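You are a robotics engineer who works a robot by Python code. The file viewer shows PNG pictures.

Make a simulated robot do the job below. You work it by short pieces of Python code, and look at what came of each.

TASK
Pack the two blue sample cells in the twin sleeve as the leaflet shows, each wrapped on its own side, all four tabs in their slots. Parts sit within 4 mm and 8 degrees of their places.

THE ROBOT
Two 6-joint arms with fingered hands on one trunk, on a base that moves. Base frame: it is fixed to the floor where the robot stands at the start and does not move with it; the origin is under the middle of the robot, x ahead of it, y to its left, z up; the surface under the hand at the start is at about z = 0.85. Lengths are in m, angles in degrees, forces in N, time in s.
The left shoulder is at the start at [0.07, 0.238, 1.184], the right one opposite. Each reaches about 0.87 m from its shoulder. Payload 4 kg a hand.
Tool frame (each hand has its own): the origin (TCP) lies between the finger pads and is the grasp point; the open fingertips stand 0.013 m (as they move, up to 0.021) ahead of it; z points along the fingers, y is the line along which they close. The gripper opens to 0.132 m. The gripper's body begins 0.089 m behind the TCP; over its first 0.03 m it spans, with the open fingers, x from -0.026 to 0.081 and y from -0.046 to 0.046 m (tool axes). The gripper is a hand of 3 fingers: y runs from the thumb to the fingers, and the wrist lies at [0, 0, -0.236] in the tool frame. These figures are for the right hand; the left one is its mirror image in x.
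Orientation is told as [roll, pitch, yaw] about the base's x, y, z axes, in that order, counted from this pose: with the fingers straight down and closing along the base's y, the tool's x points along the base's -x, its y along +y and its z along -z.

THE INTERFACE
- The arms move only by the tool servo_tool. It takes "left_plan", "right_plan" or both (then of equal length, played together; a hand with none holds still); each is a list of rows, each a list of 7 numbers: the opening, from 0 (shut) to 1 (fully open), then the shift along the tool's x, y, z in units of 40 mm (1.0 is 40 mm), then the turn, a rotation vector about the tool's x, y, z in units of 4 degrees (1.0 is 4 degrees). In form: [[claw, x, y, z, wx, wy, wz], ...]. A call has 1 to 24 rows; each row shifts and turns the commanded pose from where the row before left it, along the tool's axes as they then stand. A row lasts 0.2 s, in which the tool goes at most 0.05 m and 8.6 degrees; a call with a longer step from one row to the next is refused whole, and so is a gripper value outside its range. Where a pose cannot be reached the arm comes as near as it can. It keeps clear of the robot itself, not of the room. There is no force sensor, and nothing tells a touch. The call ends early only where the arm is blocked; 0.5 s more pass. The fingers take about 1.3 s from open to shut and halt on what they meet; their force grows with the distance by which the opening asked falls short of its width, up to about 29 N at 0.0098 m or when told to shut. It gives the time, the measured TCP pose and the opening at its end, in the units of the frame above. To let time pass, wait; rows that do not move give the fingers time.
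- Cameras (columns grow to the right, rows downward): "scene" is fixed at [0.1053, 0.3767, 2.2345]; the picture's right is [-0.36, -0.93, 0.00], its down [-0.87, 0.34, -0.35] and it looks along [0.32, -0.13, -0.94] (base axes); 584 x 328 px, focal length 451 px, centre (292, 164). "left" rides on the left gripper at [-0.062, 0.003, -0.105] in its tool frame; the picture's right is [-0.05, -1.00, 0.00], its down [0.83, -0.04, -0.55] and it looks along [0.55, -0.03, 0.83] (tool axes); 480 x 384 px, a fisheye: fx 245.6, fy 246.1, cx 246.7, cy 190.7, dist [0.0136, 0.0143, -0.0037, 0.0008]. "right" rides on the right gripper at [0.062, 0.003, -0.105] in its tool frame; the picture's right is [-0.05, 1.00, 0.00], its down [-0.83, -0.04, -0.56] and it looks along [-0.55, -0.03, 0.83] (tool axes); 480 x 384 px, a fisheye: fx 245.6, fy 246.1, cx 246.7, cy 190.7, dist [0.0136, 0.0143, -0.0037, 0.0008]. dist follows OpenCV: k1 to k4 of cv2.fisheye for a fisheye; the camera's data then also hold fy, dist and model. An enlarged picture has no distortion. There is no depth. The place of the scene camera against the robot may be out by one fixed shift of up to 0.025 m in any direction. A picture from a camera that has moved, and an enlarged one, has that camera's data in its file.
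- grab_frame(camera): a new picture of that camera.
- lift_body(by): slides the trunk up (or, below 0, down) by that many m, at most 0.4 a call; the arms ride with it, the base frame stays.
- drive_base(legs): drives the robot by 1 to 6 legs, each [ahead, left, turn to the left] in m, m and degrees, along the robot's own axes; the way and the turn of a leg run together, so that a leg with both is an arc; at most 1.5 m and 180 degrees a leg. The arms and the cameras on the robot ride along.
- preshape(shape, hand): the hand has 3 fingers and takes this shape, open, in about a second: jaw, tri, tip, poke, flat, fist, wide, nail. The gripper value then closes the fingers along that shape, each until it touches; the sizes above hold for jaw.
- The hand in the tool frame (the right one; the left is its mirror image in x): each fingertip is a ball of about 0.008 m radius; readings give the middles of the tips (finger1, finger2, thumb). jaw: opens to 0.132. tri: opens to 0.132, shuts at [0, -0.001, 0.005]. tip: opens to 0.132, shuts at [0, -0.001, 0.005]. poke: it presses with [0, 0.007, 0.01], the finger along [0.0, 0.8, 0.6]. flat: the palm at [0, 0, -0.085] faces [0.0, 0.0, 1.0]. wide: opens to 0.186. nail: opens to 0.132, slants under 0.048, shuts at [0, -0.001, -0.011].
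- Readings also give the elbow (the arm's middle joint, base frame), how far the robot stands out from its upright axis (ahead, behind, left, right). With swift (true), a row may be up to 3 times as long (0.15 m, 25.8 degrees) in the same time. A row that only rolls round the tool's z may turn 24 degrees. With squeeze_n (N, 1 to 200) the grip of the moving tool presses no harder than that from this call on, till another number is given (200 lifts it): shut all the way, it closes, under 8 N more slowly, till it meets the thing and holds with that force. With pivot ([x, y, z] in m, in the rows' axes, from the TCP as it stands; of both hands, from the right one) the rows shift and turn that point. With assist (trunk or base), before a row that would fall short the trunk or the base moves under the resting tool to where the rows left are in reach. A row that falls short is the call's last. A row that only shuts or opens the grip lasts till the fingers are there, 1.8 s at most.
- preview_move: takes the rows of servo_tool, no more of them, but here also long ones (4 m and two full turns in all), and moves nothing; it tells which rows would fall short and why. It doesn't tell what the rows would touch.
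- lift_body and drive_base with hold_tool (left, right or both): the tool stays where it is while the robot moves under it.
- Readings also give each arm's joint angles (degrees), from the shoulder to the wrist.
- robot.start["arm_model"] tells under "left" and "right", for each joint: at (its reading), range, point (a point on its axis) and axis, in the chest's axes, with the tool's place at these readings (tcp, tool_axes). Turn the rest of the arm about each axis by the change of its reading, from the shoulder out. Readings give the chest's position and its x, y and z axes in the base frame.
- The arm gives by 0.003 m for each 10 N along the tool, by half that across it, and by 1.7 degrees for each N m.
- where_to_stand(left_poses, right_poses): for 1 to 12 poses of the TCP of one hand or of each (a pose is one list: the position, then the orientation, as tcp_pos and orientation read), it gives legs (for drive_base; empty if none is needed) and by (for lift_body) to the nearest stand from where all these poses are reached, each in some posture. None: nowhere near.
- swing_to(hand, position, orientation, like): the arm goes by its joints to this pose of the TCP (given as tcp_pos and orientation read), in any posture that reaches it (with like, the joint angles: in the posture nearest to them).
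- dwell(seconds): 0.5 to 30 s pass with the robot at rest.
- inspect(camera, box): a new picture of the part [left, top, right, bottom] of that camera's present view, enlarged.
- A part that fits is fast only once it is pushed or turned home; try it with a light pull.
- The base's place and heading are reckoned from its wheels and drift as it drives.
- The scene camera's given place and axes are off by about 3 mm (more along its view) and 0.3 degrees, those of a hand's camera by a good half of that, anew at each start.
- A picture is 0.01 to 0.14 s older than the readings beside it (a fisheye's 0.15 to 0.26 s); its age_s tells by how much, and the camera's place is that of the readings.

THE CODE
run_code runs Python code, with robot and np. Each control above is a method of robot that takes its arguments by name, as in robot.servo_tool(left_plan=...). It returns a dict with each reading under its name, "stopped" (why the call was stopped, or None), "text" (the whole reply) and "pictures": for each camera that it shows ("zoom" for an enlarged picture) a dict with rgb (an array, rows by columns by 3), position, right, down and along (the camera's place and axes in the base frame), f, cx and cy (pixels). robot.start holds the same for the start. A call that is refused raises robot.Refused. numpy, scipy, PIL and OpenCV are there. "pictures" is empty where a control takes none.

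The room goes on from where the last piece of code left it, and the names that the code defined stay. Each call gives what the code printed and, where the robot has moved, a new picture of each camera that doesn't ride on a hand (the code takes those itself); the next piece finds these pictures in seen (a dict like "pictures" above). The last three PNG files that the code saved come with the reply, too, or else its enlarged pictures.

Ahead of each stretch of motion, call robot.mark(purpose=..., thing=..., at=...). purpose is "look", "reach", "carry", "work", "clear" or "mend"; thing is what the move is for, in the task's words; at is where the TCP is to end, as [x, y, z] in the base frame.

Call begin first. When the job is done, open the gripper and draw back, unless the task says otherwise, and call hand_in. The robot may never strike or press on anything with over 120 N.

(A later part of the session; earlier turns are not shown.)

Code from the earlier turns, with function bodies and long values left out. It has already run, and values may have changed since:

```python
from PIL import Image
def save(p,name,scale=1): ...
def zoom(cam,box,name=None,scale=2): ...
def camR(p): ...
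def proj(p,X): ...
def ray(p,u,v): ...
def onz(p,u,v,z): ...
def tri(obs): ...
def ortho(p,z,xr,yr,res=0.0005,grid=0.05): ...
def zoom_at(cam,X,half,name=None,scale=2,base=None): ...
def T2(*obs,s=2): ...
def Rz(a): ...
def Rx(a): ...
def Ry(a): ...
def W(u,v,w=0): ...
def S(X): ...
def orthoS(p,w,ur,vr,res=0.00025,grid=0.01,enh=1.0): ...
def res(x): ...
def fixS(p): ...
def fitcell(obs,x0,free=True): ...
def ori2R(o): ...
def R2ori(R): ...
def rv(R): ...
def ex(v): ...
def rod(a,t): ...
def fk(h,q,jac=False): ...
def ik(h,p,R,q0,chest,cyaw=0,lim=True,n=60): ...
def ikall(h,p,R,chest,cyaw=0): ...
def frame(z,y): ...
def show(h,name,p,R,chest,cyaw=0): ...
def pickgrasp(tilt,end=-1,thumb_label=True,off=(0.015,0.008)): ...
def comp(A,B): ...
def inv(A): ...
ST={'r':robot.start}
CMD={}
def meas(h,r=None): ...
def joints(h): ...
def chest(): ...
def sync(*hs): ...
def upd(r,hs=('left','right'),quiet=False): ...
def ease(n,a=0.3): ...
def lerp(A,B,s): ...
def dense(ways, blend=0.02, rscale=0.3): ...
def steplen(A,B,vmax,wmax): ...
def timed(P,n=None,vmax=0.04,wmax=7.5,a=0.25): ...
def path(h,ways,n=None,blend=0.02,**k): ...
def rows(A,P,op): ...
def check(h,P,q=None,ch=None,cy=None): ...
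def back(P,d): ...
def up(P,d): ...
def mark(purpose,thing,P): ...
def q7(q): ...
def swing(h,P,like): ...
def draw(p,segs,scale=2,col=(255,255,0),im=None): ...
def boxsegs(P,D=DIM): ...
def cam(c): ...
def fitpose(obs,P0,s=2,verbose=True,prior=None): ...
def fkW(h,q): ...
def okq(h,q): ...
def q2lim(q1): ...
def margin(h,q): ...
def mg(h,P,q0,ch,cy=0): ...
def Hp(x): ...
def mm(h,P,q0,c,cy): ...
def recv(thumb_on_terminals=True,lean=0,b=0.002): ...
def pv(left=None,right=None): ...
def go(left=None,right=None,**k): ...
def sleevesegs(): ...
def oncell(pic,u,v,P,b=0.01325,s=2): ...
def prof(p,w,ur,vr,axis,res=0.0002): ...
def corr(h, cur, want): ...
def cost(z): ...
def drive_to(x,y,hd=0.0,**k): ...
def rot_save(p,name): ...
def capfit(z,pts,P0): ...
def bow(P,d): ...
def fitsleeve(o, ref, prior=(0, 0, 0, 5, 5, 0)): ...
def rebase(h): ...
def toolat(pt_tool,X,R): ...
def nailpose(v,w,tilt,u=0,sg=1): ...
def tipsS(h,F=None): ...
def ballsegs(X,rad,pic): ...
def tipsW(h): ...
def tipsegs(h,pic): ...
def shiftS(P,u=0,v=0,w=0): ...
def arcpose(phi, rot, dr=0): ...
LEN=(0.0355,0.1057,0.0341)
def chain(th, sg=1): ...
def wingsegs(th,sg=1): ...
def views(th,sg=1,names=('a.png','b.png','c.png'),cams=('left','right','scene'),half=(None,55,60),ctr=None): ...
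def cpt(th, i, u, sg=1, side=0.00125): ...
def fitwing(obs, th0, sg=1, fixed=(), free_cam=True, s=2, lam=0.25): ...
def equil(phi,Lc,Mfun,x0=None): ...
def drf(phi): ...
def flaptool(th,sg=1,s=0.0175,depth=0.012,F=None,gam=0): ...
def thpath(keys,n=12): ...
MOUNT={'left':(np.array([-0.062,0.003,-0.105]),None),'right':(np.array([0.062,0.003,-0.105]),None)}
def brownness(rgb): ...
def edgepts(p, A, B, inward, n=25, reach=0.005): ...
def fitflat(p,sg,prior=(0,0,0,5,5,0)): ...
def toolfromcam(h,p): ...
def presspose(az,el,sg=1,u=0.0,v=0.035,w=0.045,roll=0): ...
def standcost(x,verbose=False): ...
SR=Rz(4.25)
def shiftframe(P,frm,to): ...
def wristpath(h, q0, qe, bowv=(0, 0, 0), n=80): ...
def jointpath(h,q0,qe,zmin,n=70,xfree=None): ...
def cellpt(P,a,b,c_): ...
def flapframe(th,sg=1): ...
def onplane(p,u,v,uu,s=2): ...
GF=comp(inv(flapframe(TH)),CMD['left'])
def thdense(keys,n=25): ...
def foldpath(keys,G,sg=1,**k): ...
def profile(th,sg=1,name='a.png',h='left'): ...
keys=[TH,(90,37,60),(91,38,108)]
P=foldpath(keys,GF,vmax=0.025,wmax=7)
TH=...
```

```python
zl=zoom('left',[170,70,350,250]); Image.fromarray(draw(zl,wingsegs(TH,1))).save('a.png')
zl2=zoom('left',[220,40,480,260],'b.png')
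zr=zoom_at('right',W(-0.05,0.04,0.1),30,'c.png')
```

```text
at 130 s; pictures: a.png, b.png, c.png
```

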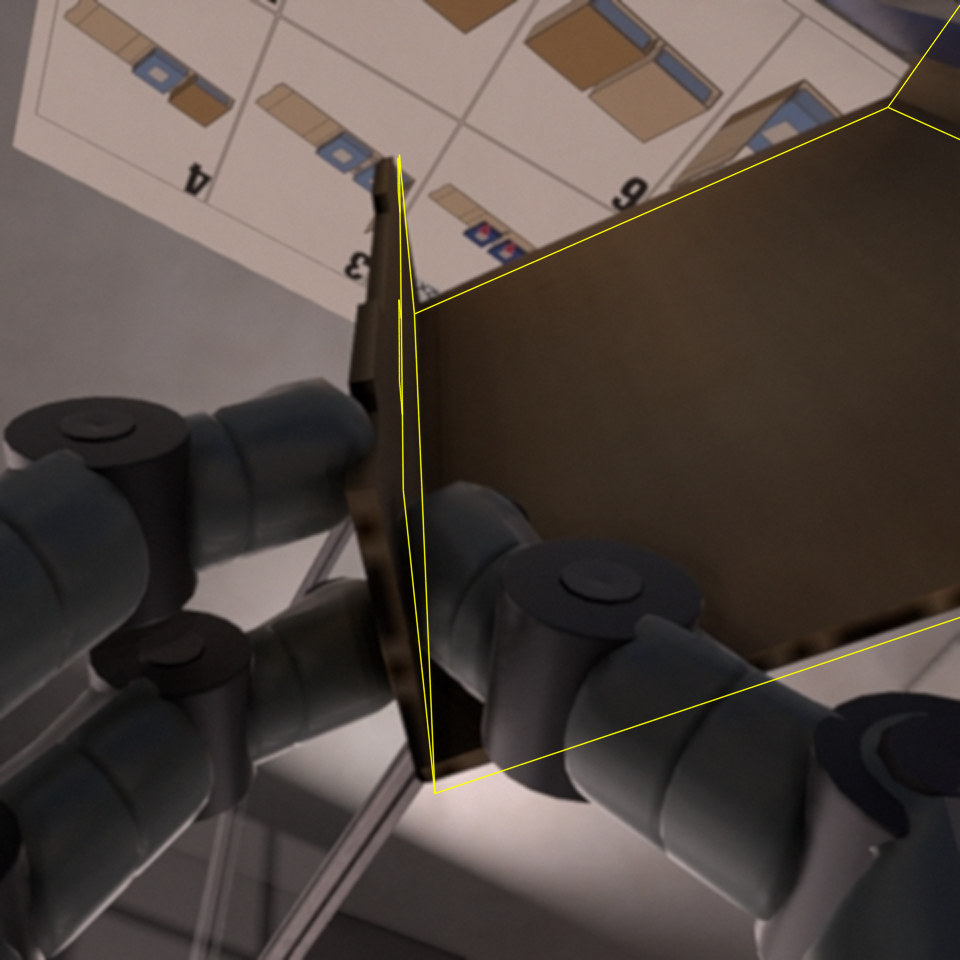

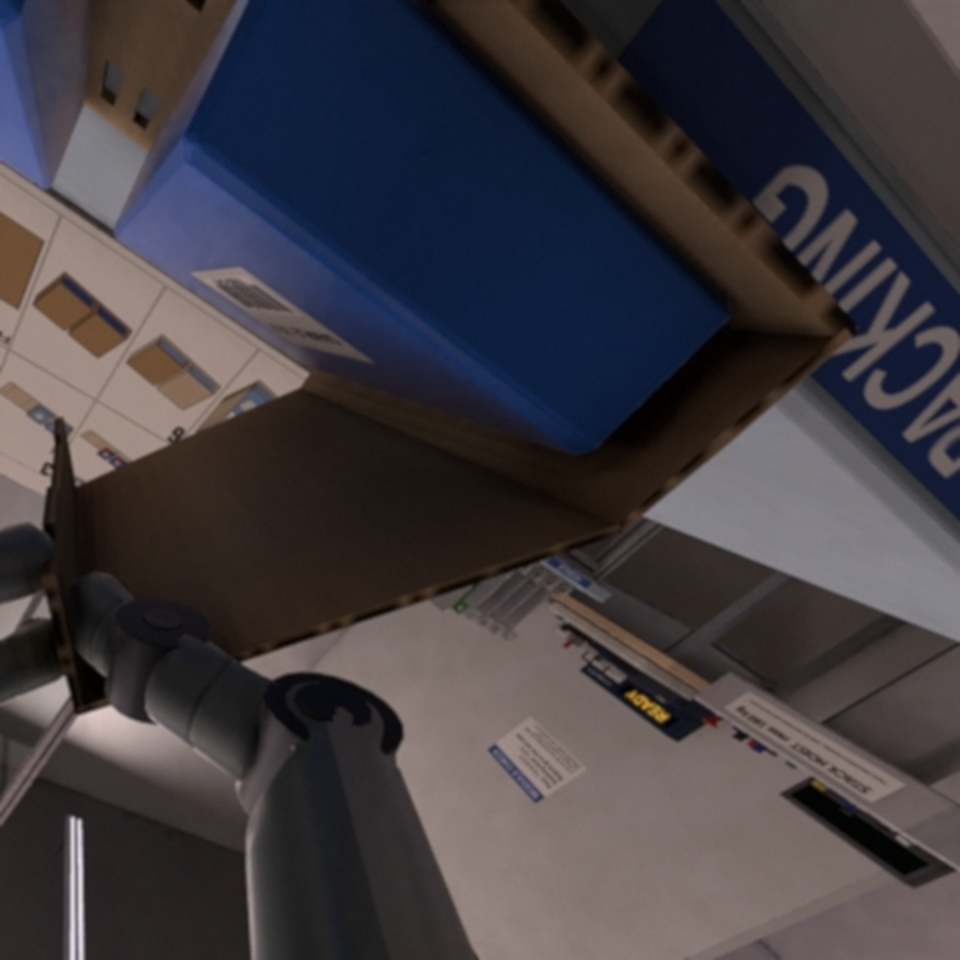

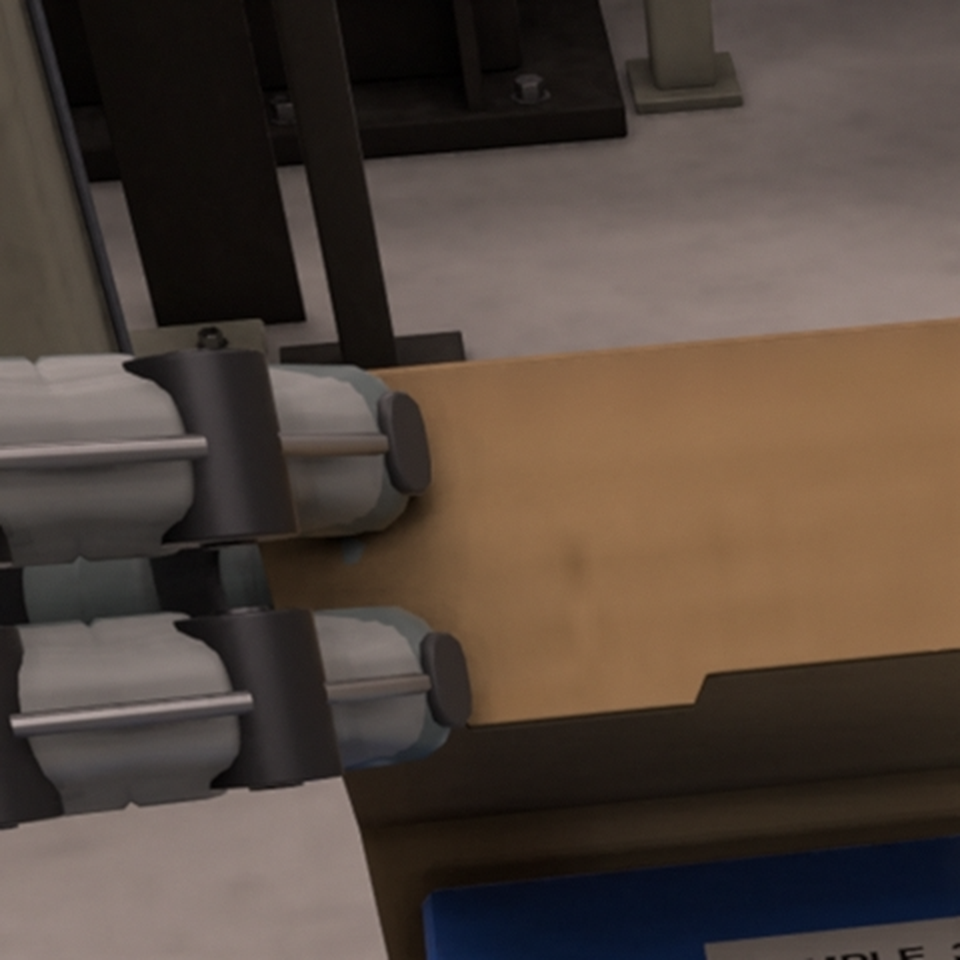

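```python
def prof(obs):
    pts=[S(onplane(p,x,y,u)) for p,x,y,u in obs]; print(np.round(pts,1).tolist()); return pts
th=fitwing([(zl,428,772,2,-.0823,0),(zl,362,492,3,-.0793,0),(zl2,620,527,1,-.0823,0),(zl2,850,328,0,-.0823,0),(zl2,305,387,1,.0823),(zl,418,306,2,.0823)],TH)
```

```text
angles [89.6 39.2 99.3] abs [ 89.6 128.8 228.1] cam [-1.6  0.3  1.4] res [2.  0.7 1.  0.3 2.6 0.6]
chain mm [[112.0, -1.2], [112.2, 34.2], [46.0, 116.6], [23.2, 91.2], [21.2, 89.0]]
at 130 s; pictures: none, as the robot has not moved
```

```python
for o in [(zl,428,772,-.0823),(zl,362,492,-.0793),(zl2,620,527,-.0823),(zl2,850,328,-.0823),(zl,900,605,-.0823),(zl,388,160,.0793),(zl,418,306,.0823)]:
    print(np.round(onplane(o[0],o[1],o[2],o[3]),1))
print(np.round(chain(TH)*1000,1).tolist())
zr=zoom_at('right',W(0.0,0.04,0.1),50); Image.fromarray(draw(zr,wingsegs((90,39,100),1))).save('a.png')
zs=fixS(zoom_at('scene',W(0.0,0.04,0.1),50)); Image.fromarray(draw(zs,wingsegs((90,39,100),1))).save('b.png')
print(tipsS('left'))
```

```text
[-82.3  42.8 114.1]
[-79.3  23.   89.7]
[-82.3 108.5  33.2]
[-82.3 109.5  -1.5]
[-82.3  73.1  75.6]
[79.3 24.7 89.8]
[ 82.3  44.8 114.4]
[[112.0, -1.2], [111.4, 34.2], [44.9, 116.4], [26.3, 87.8], [24.7, 85.3]]
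[[-67.0208  21.1423  95.4122]
 [-67.5065  35.1775 114.7393]
 [-69.1429  41.1302  99.0773]]
at 130 s; pictures: a.png, b.png
```

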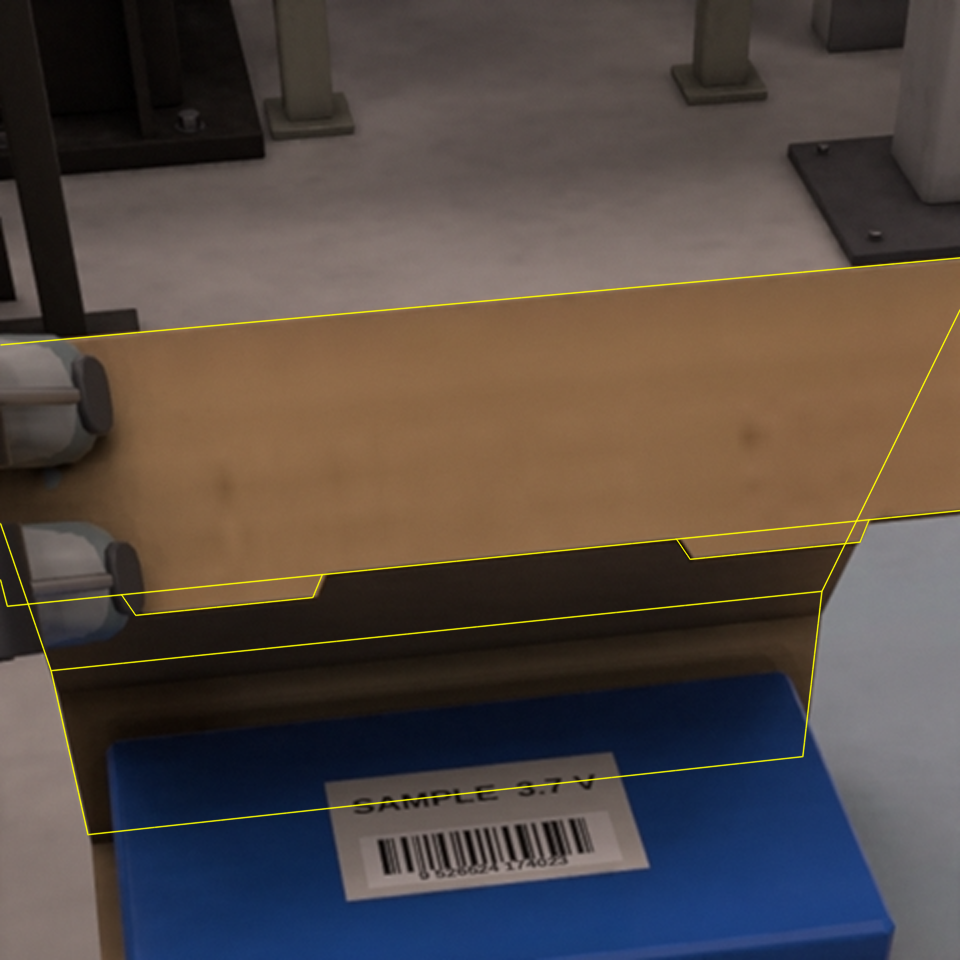

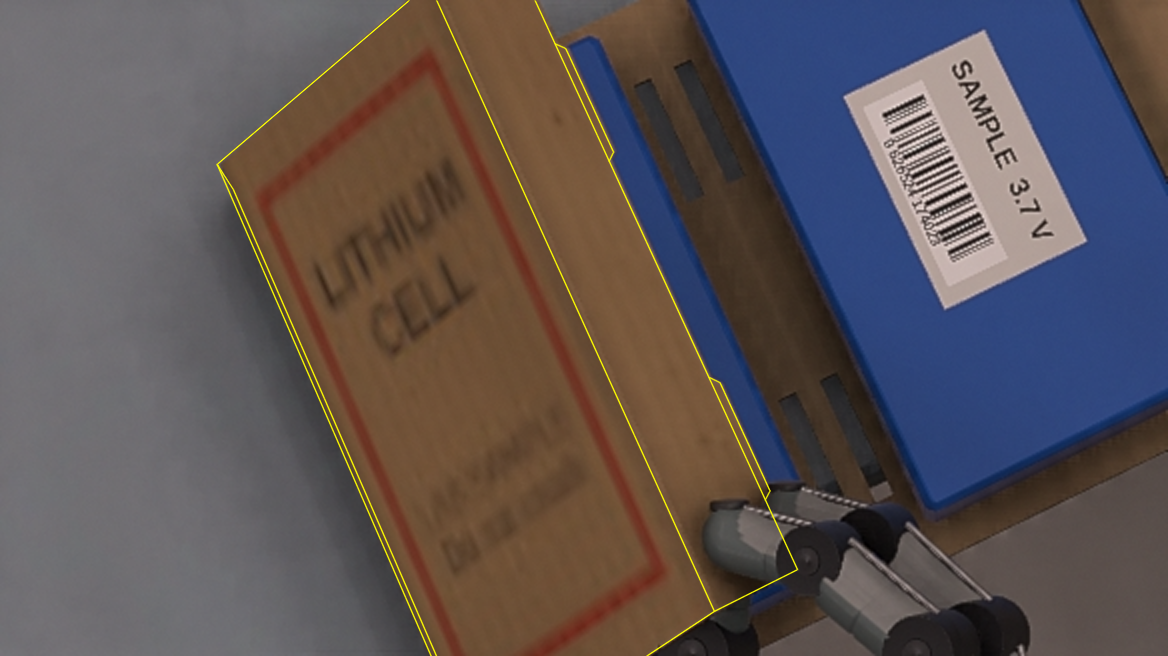

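```python
zs=zoom_at('scene',W(-0.082,0.045,0.1),20,'a.png')
z2=zoom('left',[235,150,335,250],'b.png')
print(ST['r'].keys())
```

```text
dict_keys(['stopped', 'text', 'clock', 'left_tcp_pos', 'left_orientation', 'left_grip_width', 'left_shape', 'left_fingertips', 'left_joint angles', 'left_elbow', 'right_tcp_pos', 'right_orientation', 'right_grip_width', 'right_shape', 'right_fingertips', 'right_joint angles', 'right_elbow', "left joints allow a turn about the tool's z of", 'trunk travel left (down, up)', 'robot x, y, heading', 'stands out', 'chest position', 'chest axes', 'pictures'])
at 130 s; pictures: a.png, b.png
```

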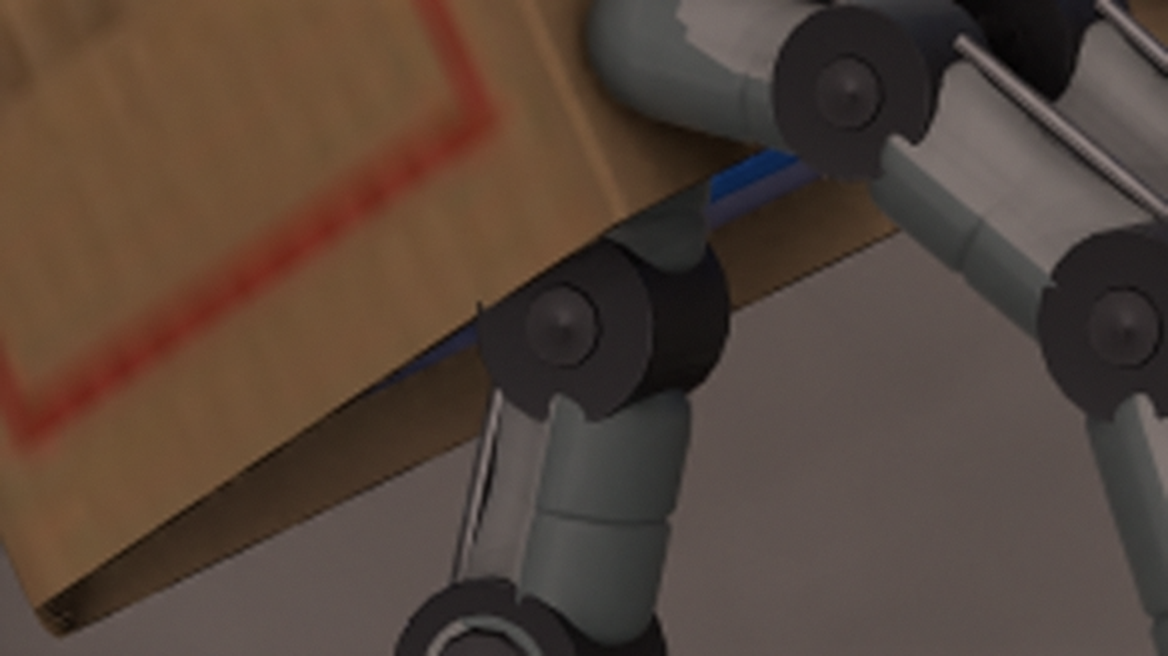

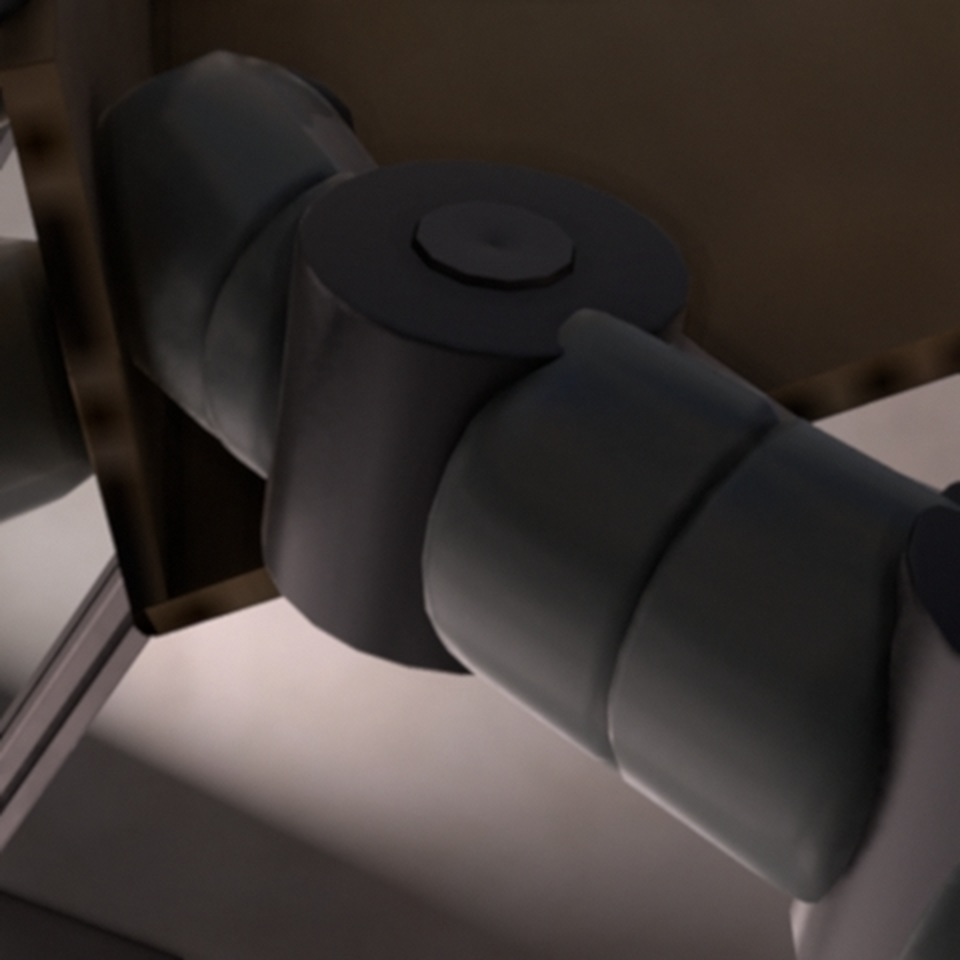

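```python
keys=[TH,(90,58,108),(90,77,106)]
P=foldpath(keys,GF,vmax=0.02,wmax=6); check('left',P)
T=np.array(ST['r']['left_fingertips'])
for B in (P[len(P)//2],P[-1]): print(np.round([S(B[0]+B[1]@t)*1000 for t in T],1).tolist())
if pv(left=P):
    mark('work','left lid of the twin sleeve',P[-1]); r=go(left=P); TH=np.array(keys[-1],float)
    print(ST['r']['left_fingertips'],joints('left')); print(tipsS('left'))
    ps=views(TH-[0,0,8])
```

```text
left n 8 min margin 4 at 6 [ -44.   -6.  104.    4.   30. -109.] end [ -44.   -6.  104.    4.   30. -110.] max dq 6.0 err 0.0000
[[-68.4, 4.8, 53.8], [-68.8, 9.4, 77.2], [-70.4, 21.4, 65.5]]
[[-68.4, 2.3, 27.6], [-68.8, 1.9, 51.5], [-70.4, 16.1, 42.6]]
left every row is in reach
t 132.4 stopped: None chest [-0.1202, 0.1132, 1.3279]
  left [0.2496 0.3362 0.8962] [-90.6, 77.9, 94.0] w 0.0015 err mm [ 2.7 -0.2  2.5] deg [-0.4 -0.2  0.3] q [ -44.   -6.  104.    4.   30. -110.]
[[-0.0116, 0.009, 0.0035], [0.012, 0.0039, 0.0047], [0.0002, -0.008, 0.0031]] [ -44.3   -6.3  104.4    3.8   30.5 -109.9]
[[-67.2377   1.6213  29.9789]
 [-66.091    1.668   54.1262]
 [-67.754   15.7675  45.0792]]
at 132 s; pictures: scene, a.png, b.png, c.png
```

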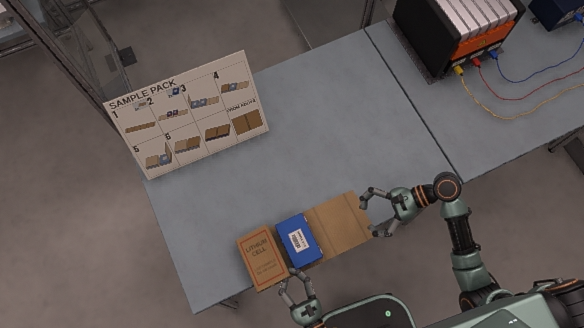

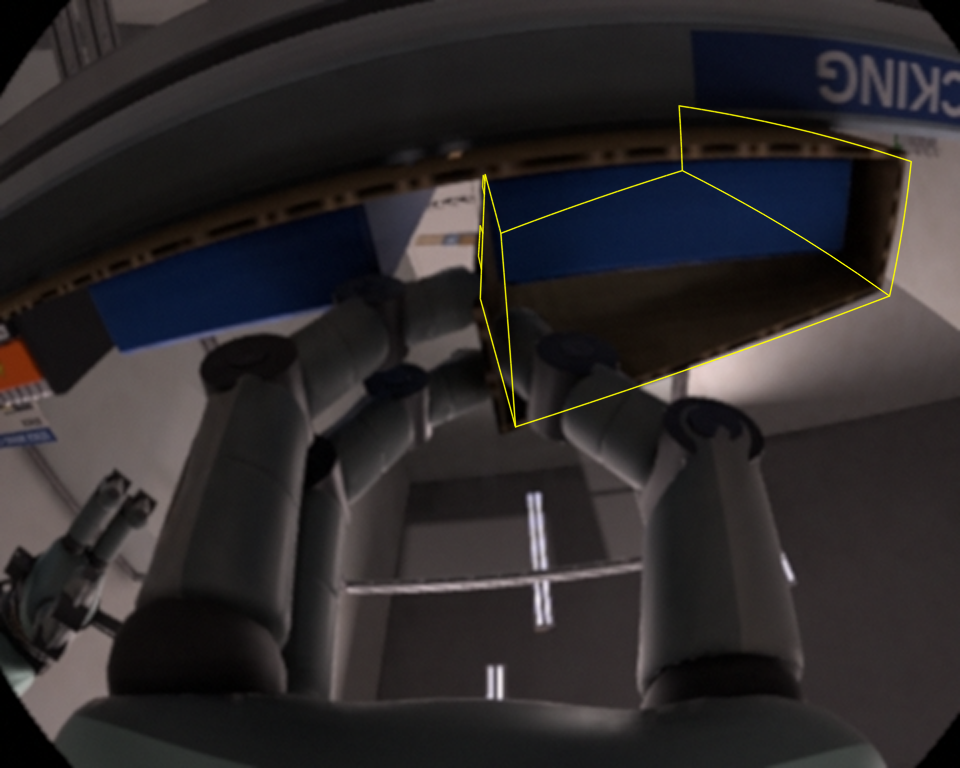

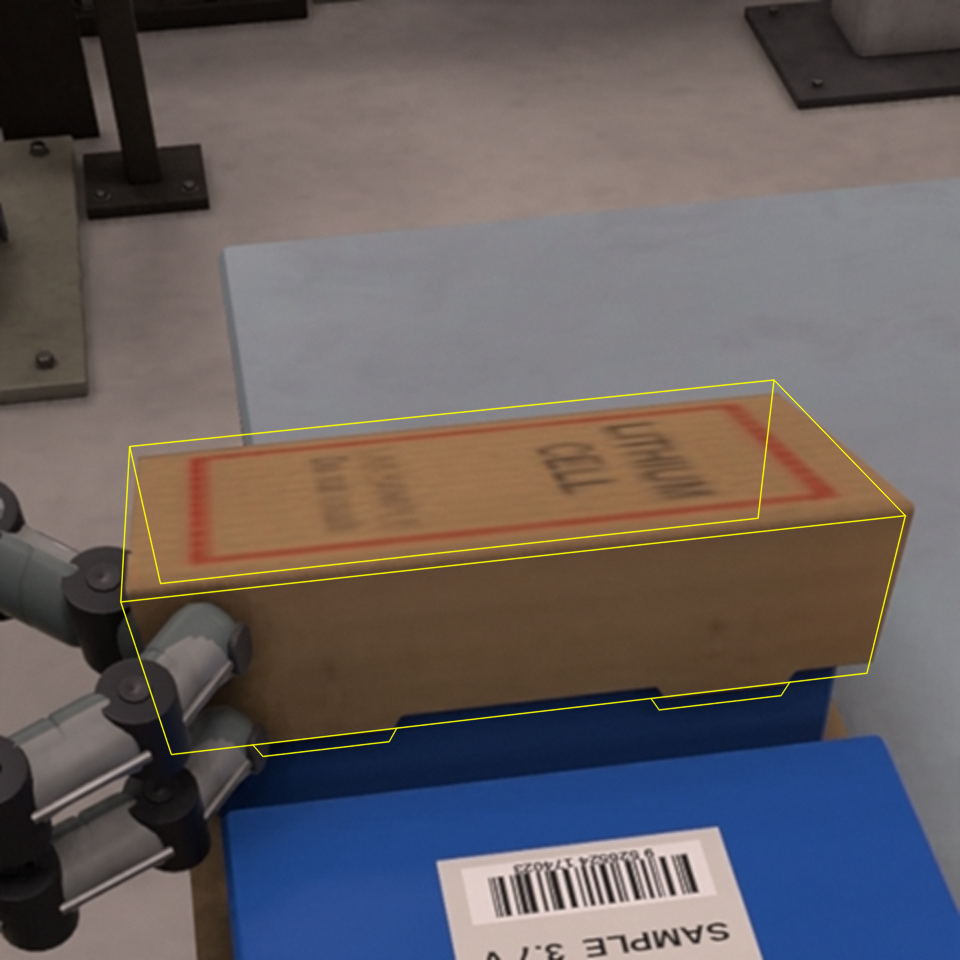

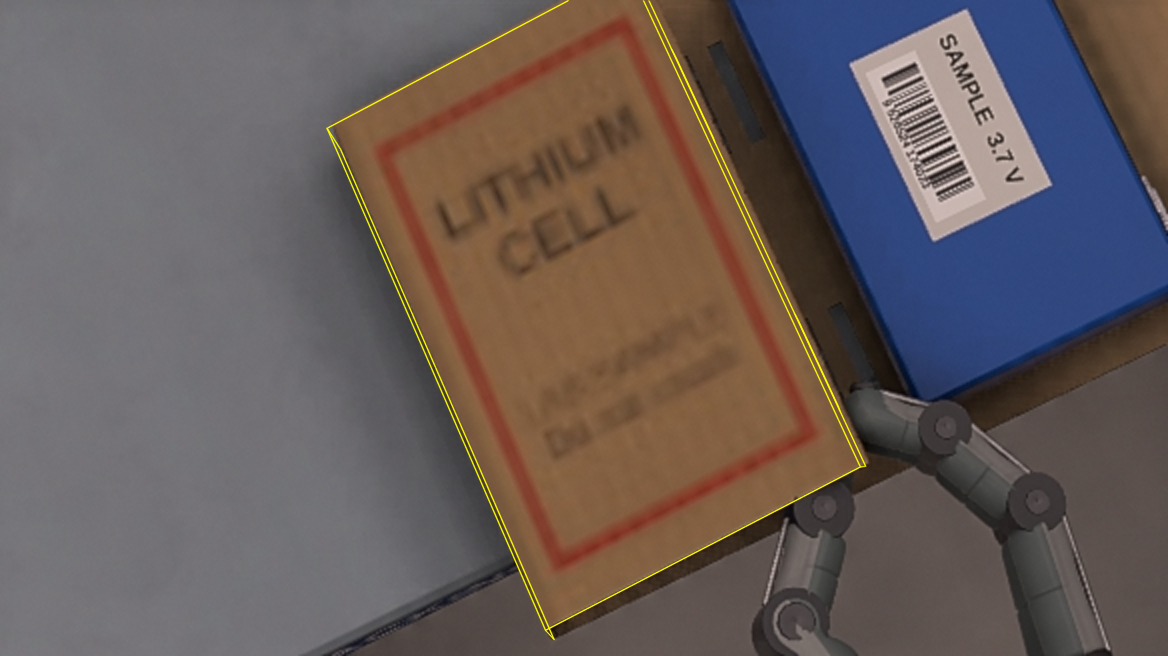

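```python
def press2(u,v,w,el=20,roll=35,az=0,sg=1):
    # shut hand, camera below and towards the middle; (u,v,w) mm = middle between the thumb's and the lower finger's tip; v, az for the left side
    el_,az_,r_=np.radians([el,az,roll])
    z=np.array([np.cos(el_)*np.cos(az_),np.cos(el_)*np.sin(az_),-np.sin(el_)])
    y0=np.array([np.sin(az_),-np.cos(az_),0.]); upv=np.cross(y0,z)
    y=y0*np.cos(r_)+upv*np.sin(r_)
    M=np.array([1,sg,1.]); R=frame(SR@(z*M),SR@(y*M))
    return W(u/1000,sg*v/1000,w/1000)-R@np.array([-0.006*sg,-0.0005,0.0045]),R
def showpose(B,h='left'):
    sg=1 if h=='left' else -1
    print('tips',np.round([S(B[0]+B[1]@np.array(t))*1000 for t in ([-.012*sg,.008,.005],[.012*sg,.008,.005],[0,-.009,.004])],1).tolist(),'cam',np.round(S(B[0]+B[1]@MOUNT[h][0])*1000),'wrist',np.round(B[0]-0.236*B[1][:,2],3))
for el,az in [(20,0),(20,-5),(25,-5),(15,-5)]:
    Bs=[press2(-105,50,120,el,35,az),press2(-50,60,135,el,35,az),press2(-50,26,43.5,el,35,az)]
    showpose(Bs[-1]); Q=check('left',timed(dense([CMD['left']]+Bs,0.01)))
```

```text
tips [[-49.5, 15.6, 43.3], [-42.8, 29.4, 61.8], [-50.5, 36.4, 43.7]] cam [-168.   -9.   40.] wrist [0.045 0.342 0.984]
left n 14 min margin -14 at 11 [ -47.    2.  127.  148.   12. -200.] end [ -46.   -1.  123.  144.    9. -198.] max dq 47.0 err 0.0000
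tips [[-50.5, 15.6, 43.3], [-42.6, 28.7, 61.8], [-49.5, 36.4, 43.7]] cam [-170.    1.   40.] wrist [0.045 0.362 0.984]
left n 14 min margin -16 at 13 [ -46.    5.  123.  155.    8. -205.] end [ -46.    5.  123.  155.    8. -205.] max dq 46.0 err 0.0000
tips [[-50.5, 15.6, 43.3], [-41.0, 28.6, 61.1], [-49.5, 36.4, 43.7]] cam [-170.    1.   50.] wrist [0.053 0.362 1.003]
left n 14 min margin -23 at 13 [ -46.    6.  126.  169.   16. -219.] end [ -46.    6.  126.  169.   16. -219.] max dq 60.0 err 0.0000
tips [[-50.4, 15.6, 43.3], [-44.2, 28.9, 62.3], [-49.6, 36.4, 43.7]] cam [-170.    1.   29.] wrist [0.038 0.362 0.964]
left n 14 min margin 2 at 7 [ -62.   13.  134.   81.   12. -130.] end [ -46.    5.  119.   61.    4. -111.] max dq 29.0 err 0.0000
at 132 s; pictures: none, as the robot has not moved
```

```python
print([j['range'] for j in robot.start['arm_model']['left']['joints']] if 'joints' in robot.start['arm_model']['left'] else robot.start['arm_model']['left'])
print(ST['r']['trunk travel left (down, up)'])
for el,az,roll in [(5,0,35),(8,0,35),(10,0,35),(8,-5,35),(8,3,35),(10,3,20)]:
    Bs=[press2(-105,45,110,el,roll,az),press2(-50,55,125,el,roll,az),press2(-50,26,43.5,el,roll,az)]
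    print(el,az,roll); showpose(Bs[-1]); Q=check('left',timed(dense([CMD['left']]+Bs,0.01))); print('q5',np.round(Q[:,4]),'q4',np.round(Q[:,3]))
```

```text
{'at': [-4.58, 143.14, 0.0, 116.61, -41.48, 64.53, -72.7], 'range': [[-66.0, 170.0], [-23.0, 147.0], [0.0, 0.0], [2.0, 144.0], [-164.0, 164.0], [-115.0, 115.0], [-172.0, 172.0]], 'point': [[0.0667, 0.1664, 0.0008], [0.0667, 0.2362, 0.0009], [0.0727, 0.2938, 0.0777], [0.1163, 0.4282, 0.2545], [0.2185, 0.4171, 0.2318], [0.4039, 0.3596, 0.1403], [0.4041, 0.3597, 0.0853]], 'axis': [[0.0, -1.0, -0.0013], [0.997, 0.0001, -0.0771], [0.0, 0.0, 0.0], [-0.0462, 0.8008, -0.5971], [-0.8638, 0.2681, 0.4265], [0.2976, 0.9547, 0.0026], [-0.0045, -0.0013, 1.0]], 'slides': [False, False, False, False, False, False, False], 'tcp': [0.4049, 0.3599, -0.096], 'tool_axes': [[-1.0, 0.0002, -0.0045], [0.0002, 1.0, 0.0013], [0.0045, 0.0013, -1.0]]}
[-0.771, 0.169]
5 0 35
tips [[-49.5, 15.6, 43.4], [-47.8, 29.4, 63.0], [-50.5, 36.4, 43.6]] cam [-163.   -9.    9.] wrist [0.03  0.341 0.923]
left n 13 min margin 4 at 7 [-59.   3. 126.  28.  19. -79.] end [-44.  -1. 110.  16.  19. -70.] max dq 23.0 err 0.0000
q5 [30. 29. 27. 25. 23. 22. 20. 19. 15. 14. 17. 19. 19.] q4 [ 4.  5.  6.  8. 11. 14. 19. 28. 51. 40. 23. 17. 16.]
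8 0 35
tips [[-49.5, 15.6, 43.4], [-46.8, 29.4, 62.9], [-50.5, 36.4, 43.6]] cam [-165.   -9.   15.] wrist [0.032 0.341 0.935]
left n 13 min margin 3 at 7 [-60.   4. 129.  36.  15. -87.] end [-45.  -1. 113.  21.  15. -75.] max dq 33.0 err 0.0000
q5 [30. 29. 26. 24. 21. 19. 17. 15. 13. 11. 12. 14. 15.] q4 [ 4.  5.  6.  9. 12. 17. 24. 36. 69. 58. 32. 23. 21.]
10 0 35
tips [[-49.5, 15.6, 43.4], [-46.1, 29.4, 62.7], [-50.5, 36.4, 43.6]] cam [-165.   -9.   19.] wrist [0.033 0.341 0.943]
left n 13 min margin 3 at 7 [-60.   4. 130.  44.  13. -95.] end [-45.  -1. 115.  27.  12. -81.] max dq 41.0 err 0.0000
q5 [30. 29. 26. 22. 19. 17. 14. 13. 12. 10. 10. 11. 12.] q4 [ 4.  5.  7.  9. 13. 19. 28. 44. 85. 76. 42. 29. 27.]
8 -5 35
tips [[-50.4, 15.6, 43.4], [-46.5, 29.1, 62.9], [-49.6, 36.4, 43.6]] cam [-167.    1.   15.] wrist [0.032 0.362 0.935]
left n 13 min margin 3 at 7 [-60.  12. 129.  40.  16. -86.] end [-45.   4. 113.  14.  14. -65.] max dq 29.0 err 0.0000
q5 [30. 28. 26. 23. 20. 18. 17. 16. 14. 11. 12. 14. 14.] q4 [ 4.  4.  6.  8. 12. 18. 26. 40. 69. 55. 26. 16. 14.]
8 3 35
tips [[-49.0, 15.6, 43.4], [-47.0, 29.5, 62.9], [-51.0, 36.4, 43.6]] cam [-163.  -15.   15.] wrist [0.033 0.329 0.935]
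left n 13 min margin 3 at 7 [-59.  -1. 129.  33.  15. -87.] end [-45.  -4. 113.  25.  15. -81.] max dq 35.0 err 0.0000
q5 [30. 29. 27. 24. 22. 19. 17. 15. 12. 11. 13. 15. 15.] q4 [ 4.  5.  7.  9. 12. 16. 22. 33. 68. 59. 34. 26. 25.]
10 3 20
tips [[-49.5, 16.0, 40.7], [-46.0, 24.4, 62.9], [-50.5, 36.0, 46.3]] cam [-165.   -3.   12.] wrist [0.035 0.328 0.944]
left n 11 min margin 3 at 5 [ -60.   -2.  130.   36.   12. -106.] end [ -45.   -5.  115.   30.   12. -102.] max dq 44.0 err 0.0000
q5 [30. 27. 23. 19. 15. 12. 11. 10. 10. 12. 12.] q4 [ 4.  6.  9. 13. 21. 36. 79. 82. 48. 33. 30.]
at 132 s; pictures: none, as the robot has not moved
```

```python
def press3(u,v,w,el=6,roll=12,az=0,sg=1):
    p,R=press2(u,v,w,el,roll,az,sg); return W(u/1000,sg*v/1000,w/1000)-R@np.array([-0.012*sg,0.008,0.005]),R
A=CMD['left']
P1=[shiftS(A,0,0.2*k,2.0*k) for k in (1,2,3)]
B1=shiftS(A,-28,3,16); B2=press3(-102,35,100,5,22)
P2=timed(dense([P1[-1],B1,B2],0.012),vmax=0.02,wmax=6)
P=P1+P2; Q=check('left',P); print(np.round(Q[:,3:6]).tolist())
```

```text
left n 13 min margin 3 at 4 [ -47.   -6.  107.    3.   31. -109.] end [-58.   3. 125.  25.  20. -89.] max dq 5.0 err 0.0000
[[4.0, 30.0, -110.0], [4.0, 30.0, -110.0], [4.0, 30.0, -110.0], [4.0, 30.0, -110.0], [3.0, 31.0, -109.0], [3.0, 31.0, -106.0], [5.0, 28.0, -102.0], [7.0, 26.0, -98.0], [10.0, 24.0, -94.0], [14.0, 22.0, -91.0], [19.0, 21.0, -90.0], [24.0, 20.0, -89.0], [25.0, 20.0, -89.0]]
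at 132 s; pictures: none, as the robot has not moved
```

```python
P=[A,A]+P1+P2
ops=[0.07]*5+[0.07]*4+list(np.linspace(0.07,0.0,len(P2)-4))
if pv(left=P):
    mark('clear','end flap of the left wing',P[-1]); r=go(left=P,lo=ops)
    print(tipsS('left'))
    ps=views((70,58,78))
```

```text
left every row is in reach
t 136.5 stopped: None chest [-0.1206, 0.1135, 1.328]
  left [0.211 0.373 0.963] [77.4, 67.5, -97.4] w 0.0001 err mm [-0.3  0.6  1.5] deg [ 0.  -0.2  0. ] q [-58.   3. 125.  24.  20. -89.]
[[-103.1889   40.7164  100.0331]
 [-102.7834   49.4488  121.6764]
 [-104.9174   50.5727  109.3844]]
at 137 s; pictures: scene, a.png, b.png, c.png
```

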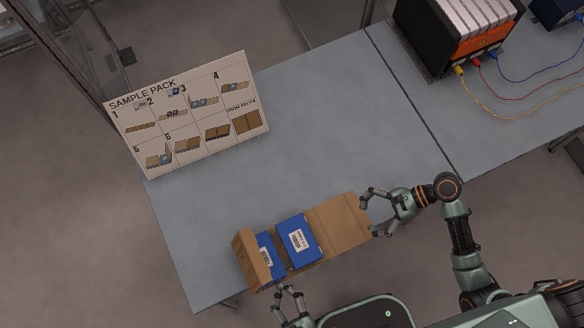

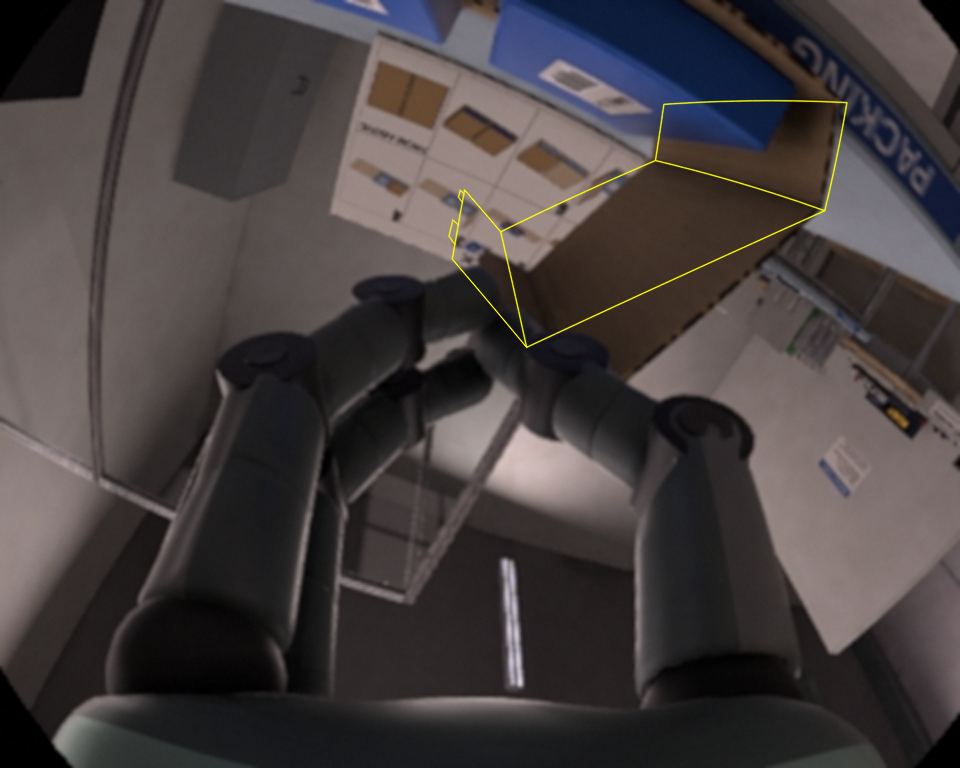

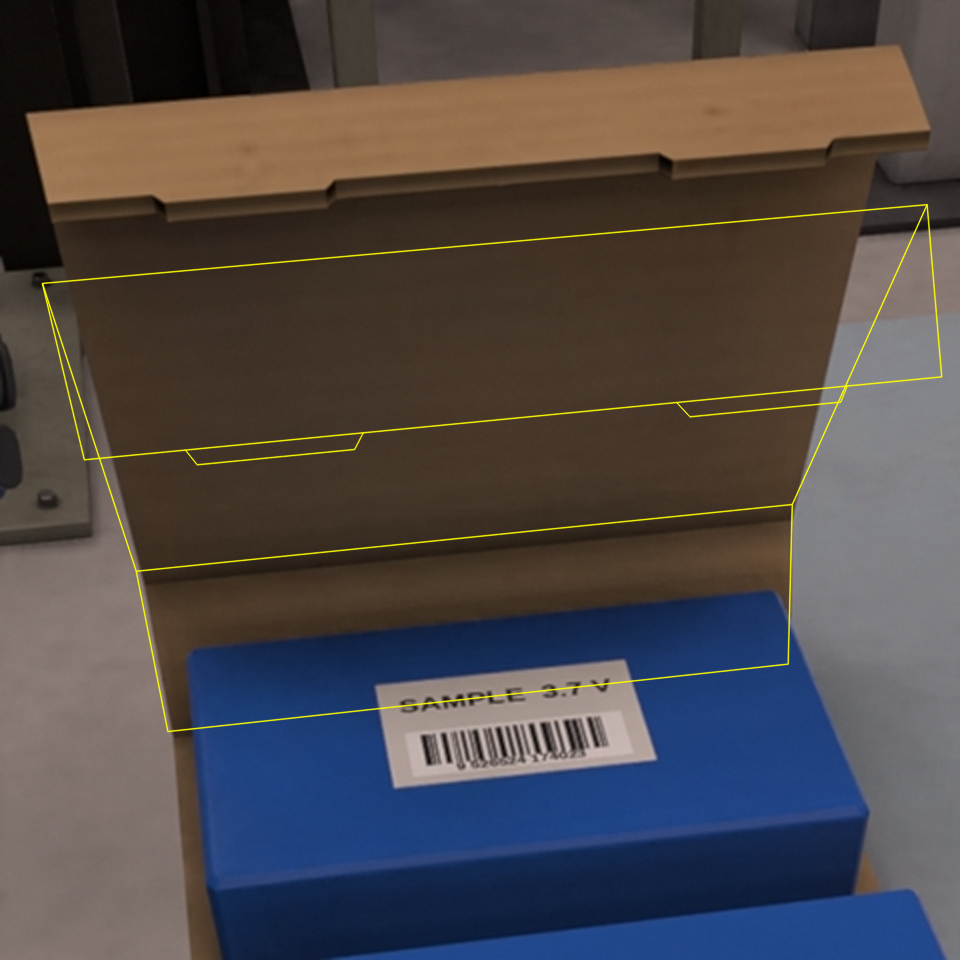

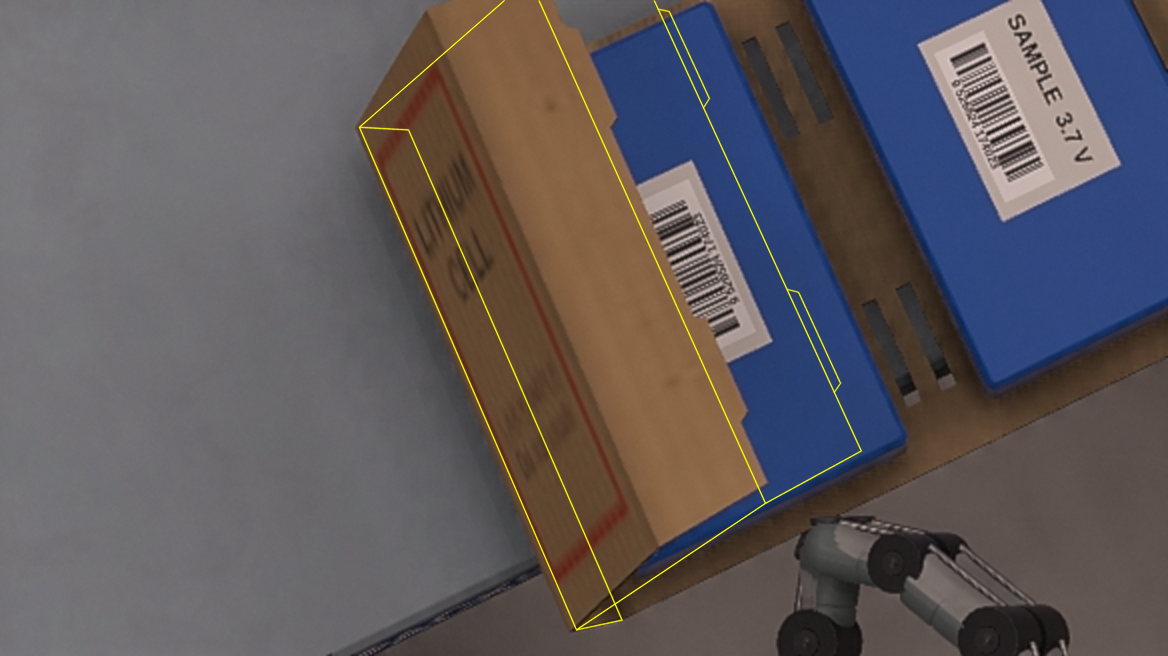

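```python
pl,pr,psn=ps
th=fitwing([(pr,27,114,2,-.0823,-.00125),(pr,898,46,2,.0823,-.00125),(pr,50,207,3,-.0793,-.00125),(pr,930,132,3,.0793,-.00125),
 (psn,657,546,2,-.0823,-.00125),(psn,767,483,3,-.0793,-.00125),(psn,572,628,1,-.0823,-.00125),(psn,357,128,1,.0823,-.00125),(psn,428,14,2,.0823,-.00125),
 (pl,815,215,1,-.0823,0),(pl,655,165,1,.0823),(pl,527,268,2,.0823)],np.array([68,44,70.]),lam=0.6)
ps=views(th)
```

```text
angles [67.4 43.  74.3] abs [ 67.4 110.4 184.7] cam [-0.5  0.2  0.6 -2.5  0.8 -1.7 -0.8 -0.7  1.7] res [0.5 0.6 0.8 0.7 1.2 2.  1.5 1.5 0.9 1.8 2.6 2.8]
chain mm [[112.0, -1.2], [125.7, 31.5], [88.8, 130.6], [54.9, 127.8], [51.9, 127.6]]
at 137 s; pictures: a.png, b.png, c.png
```

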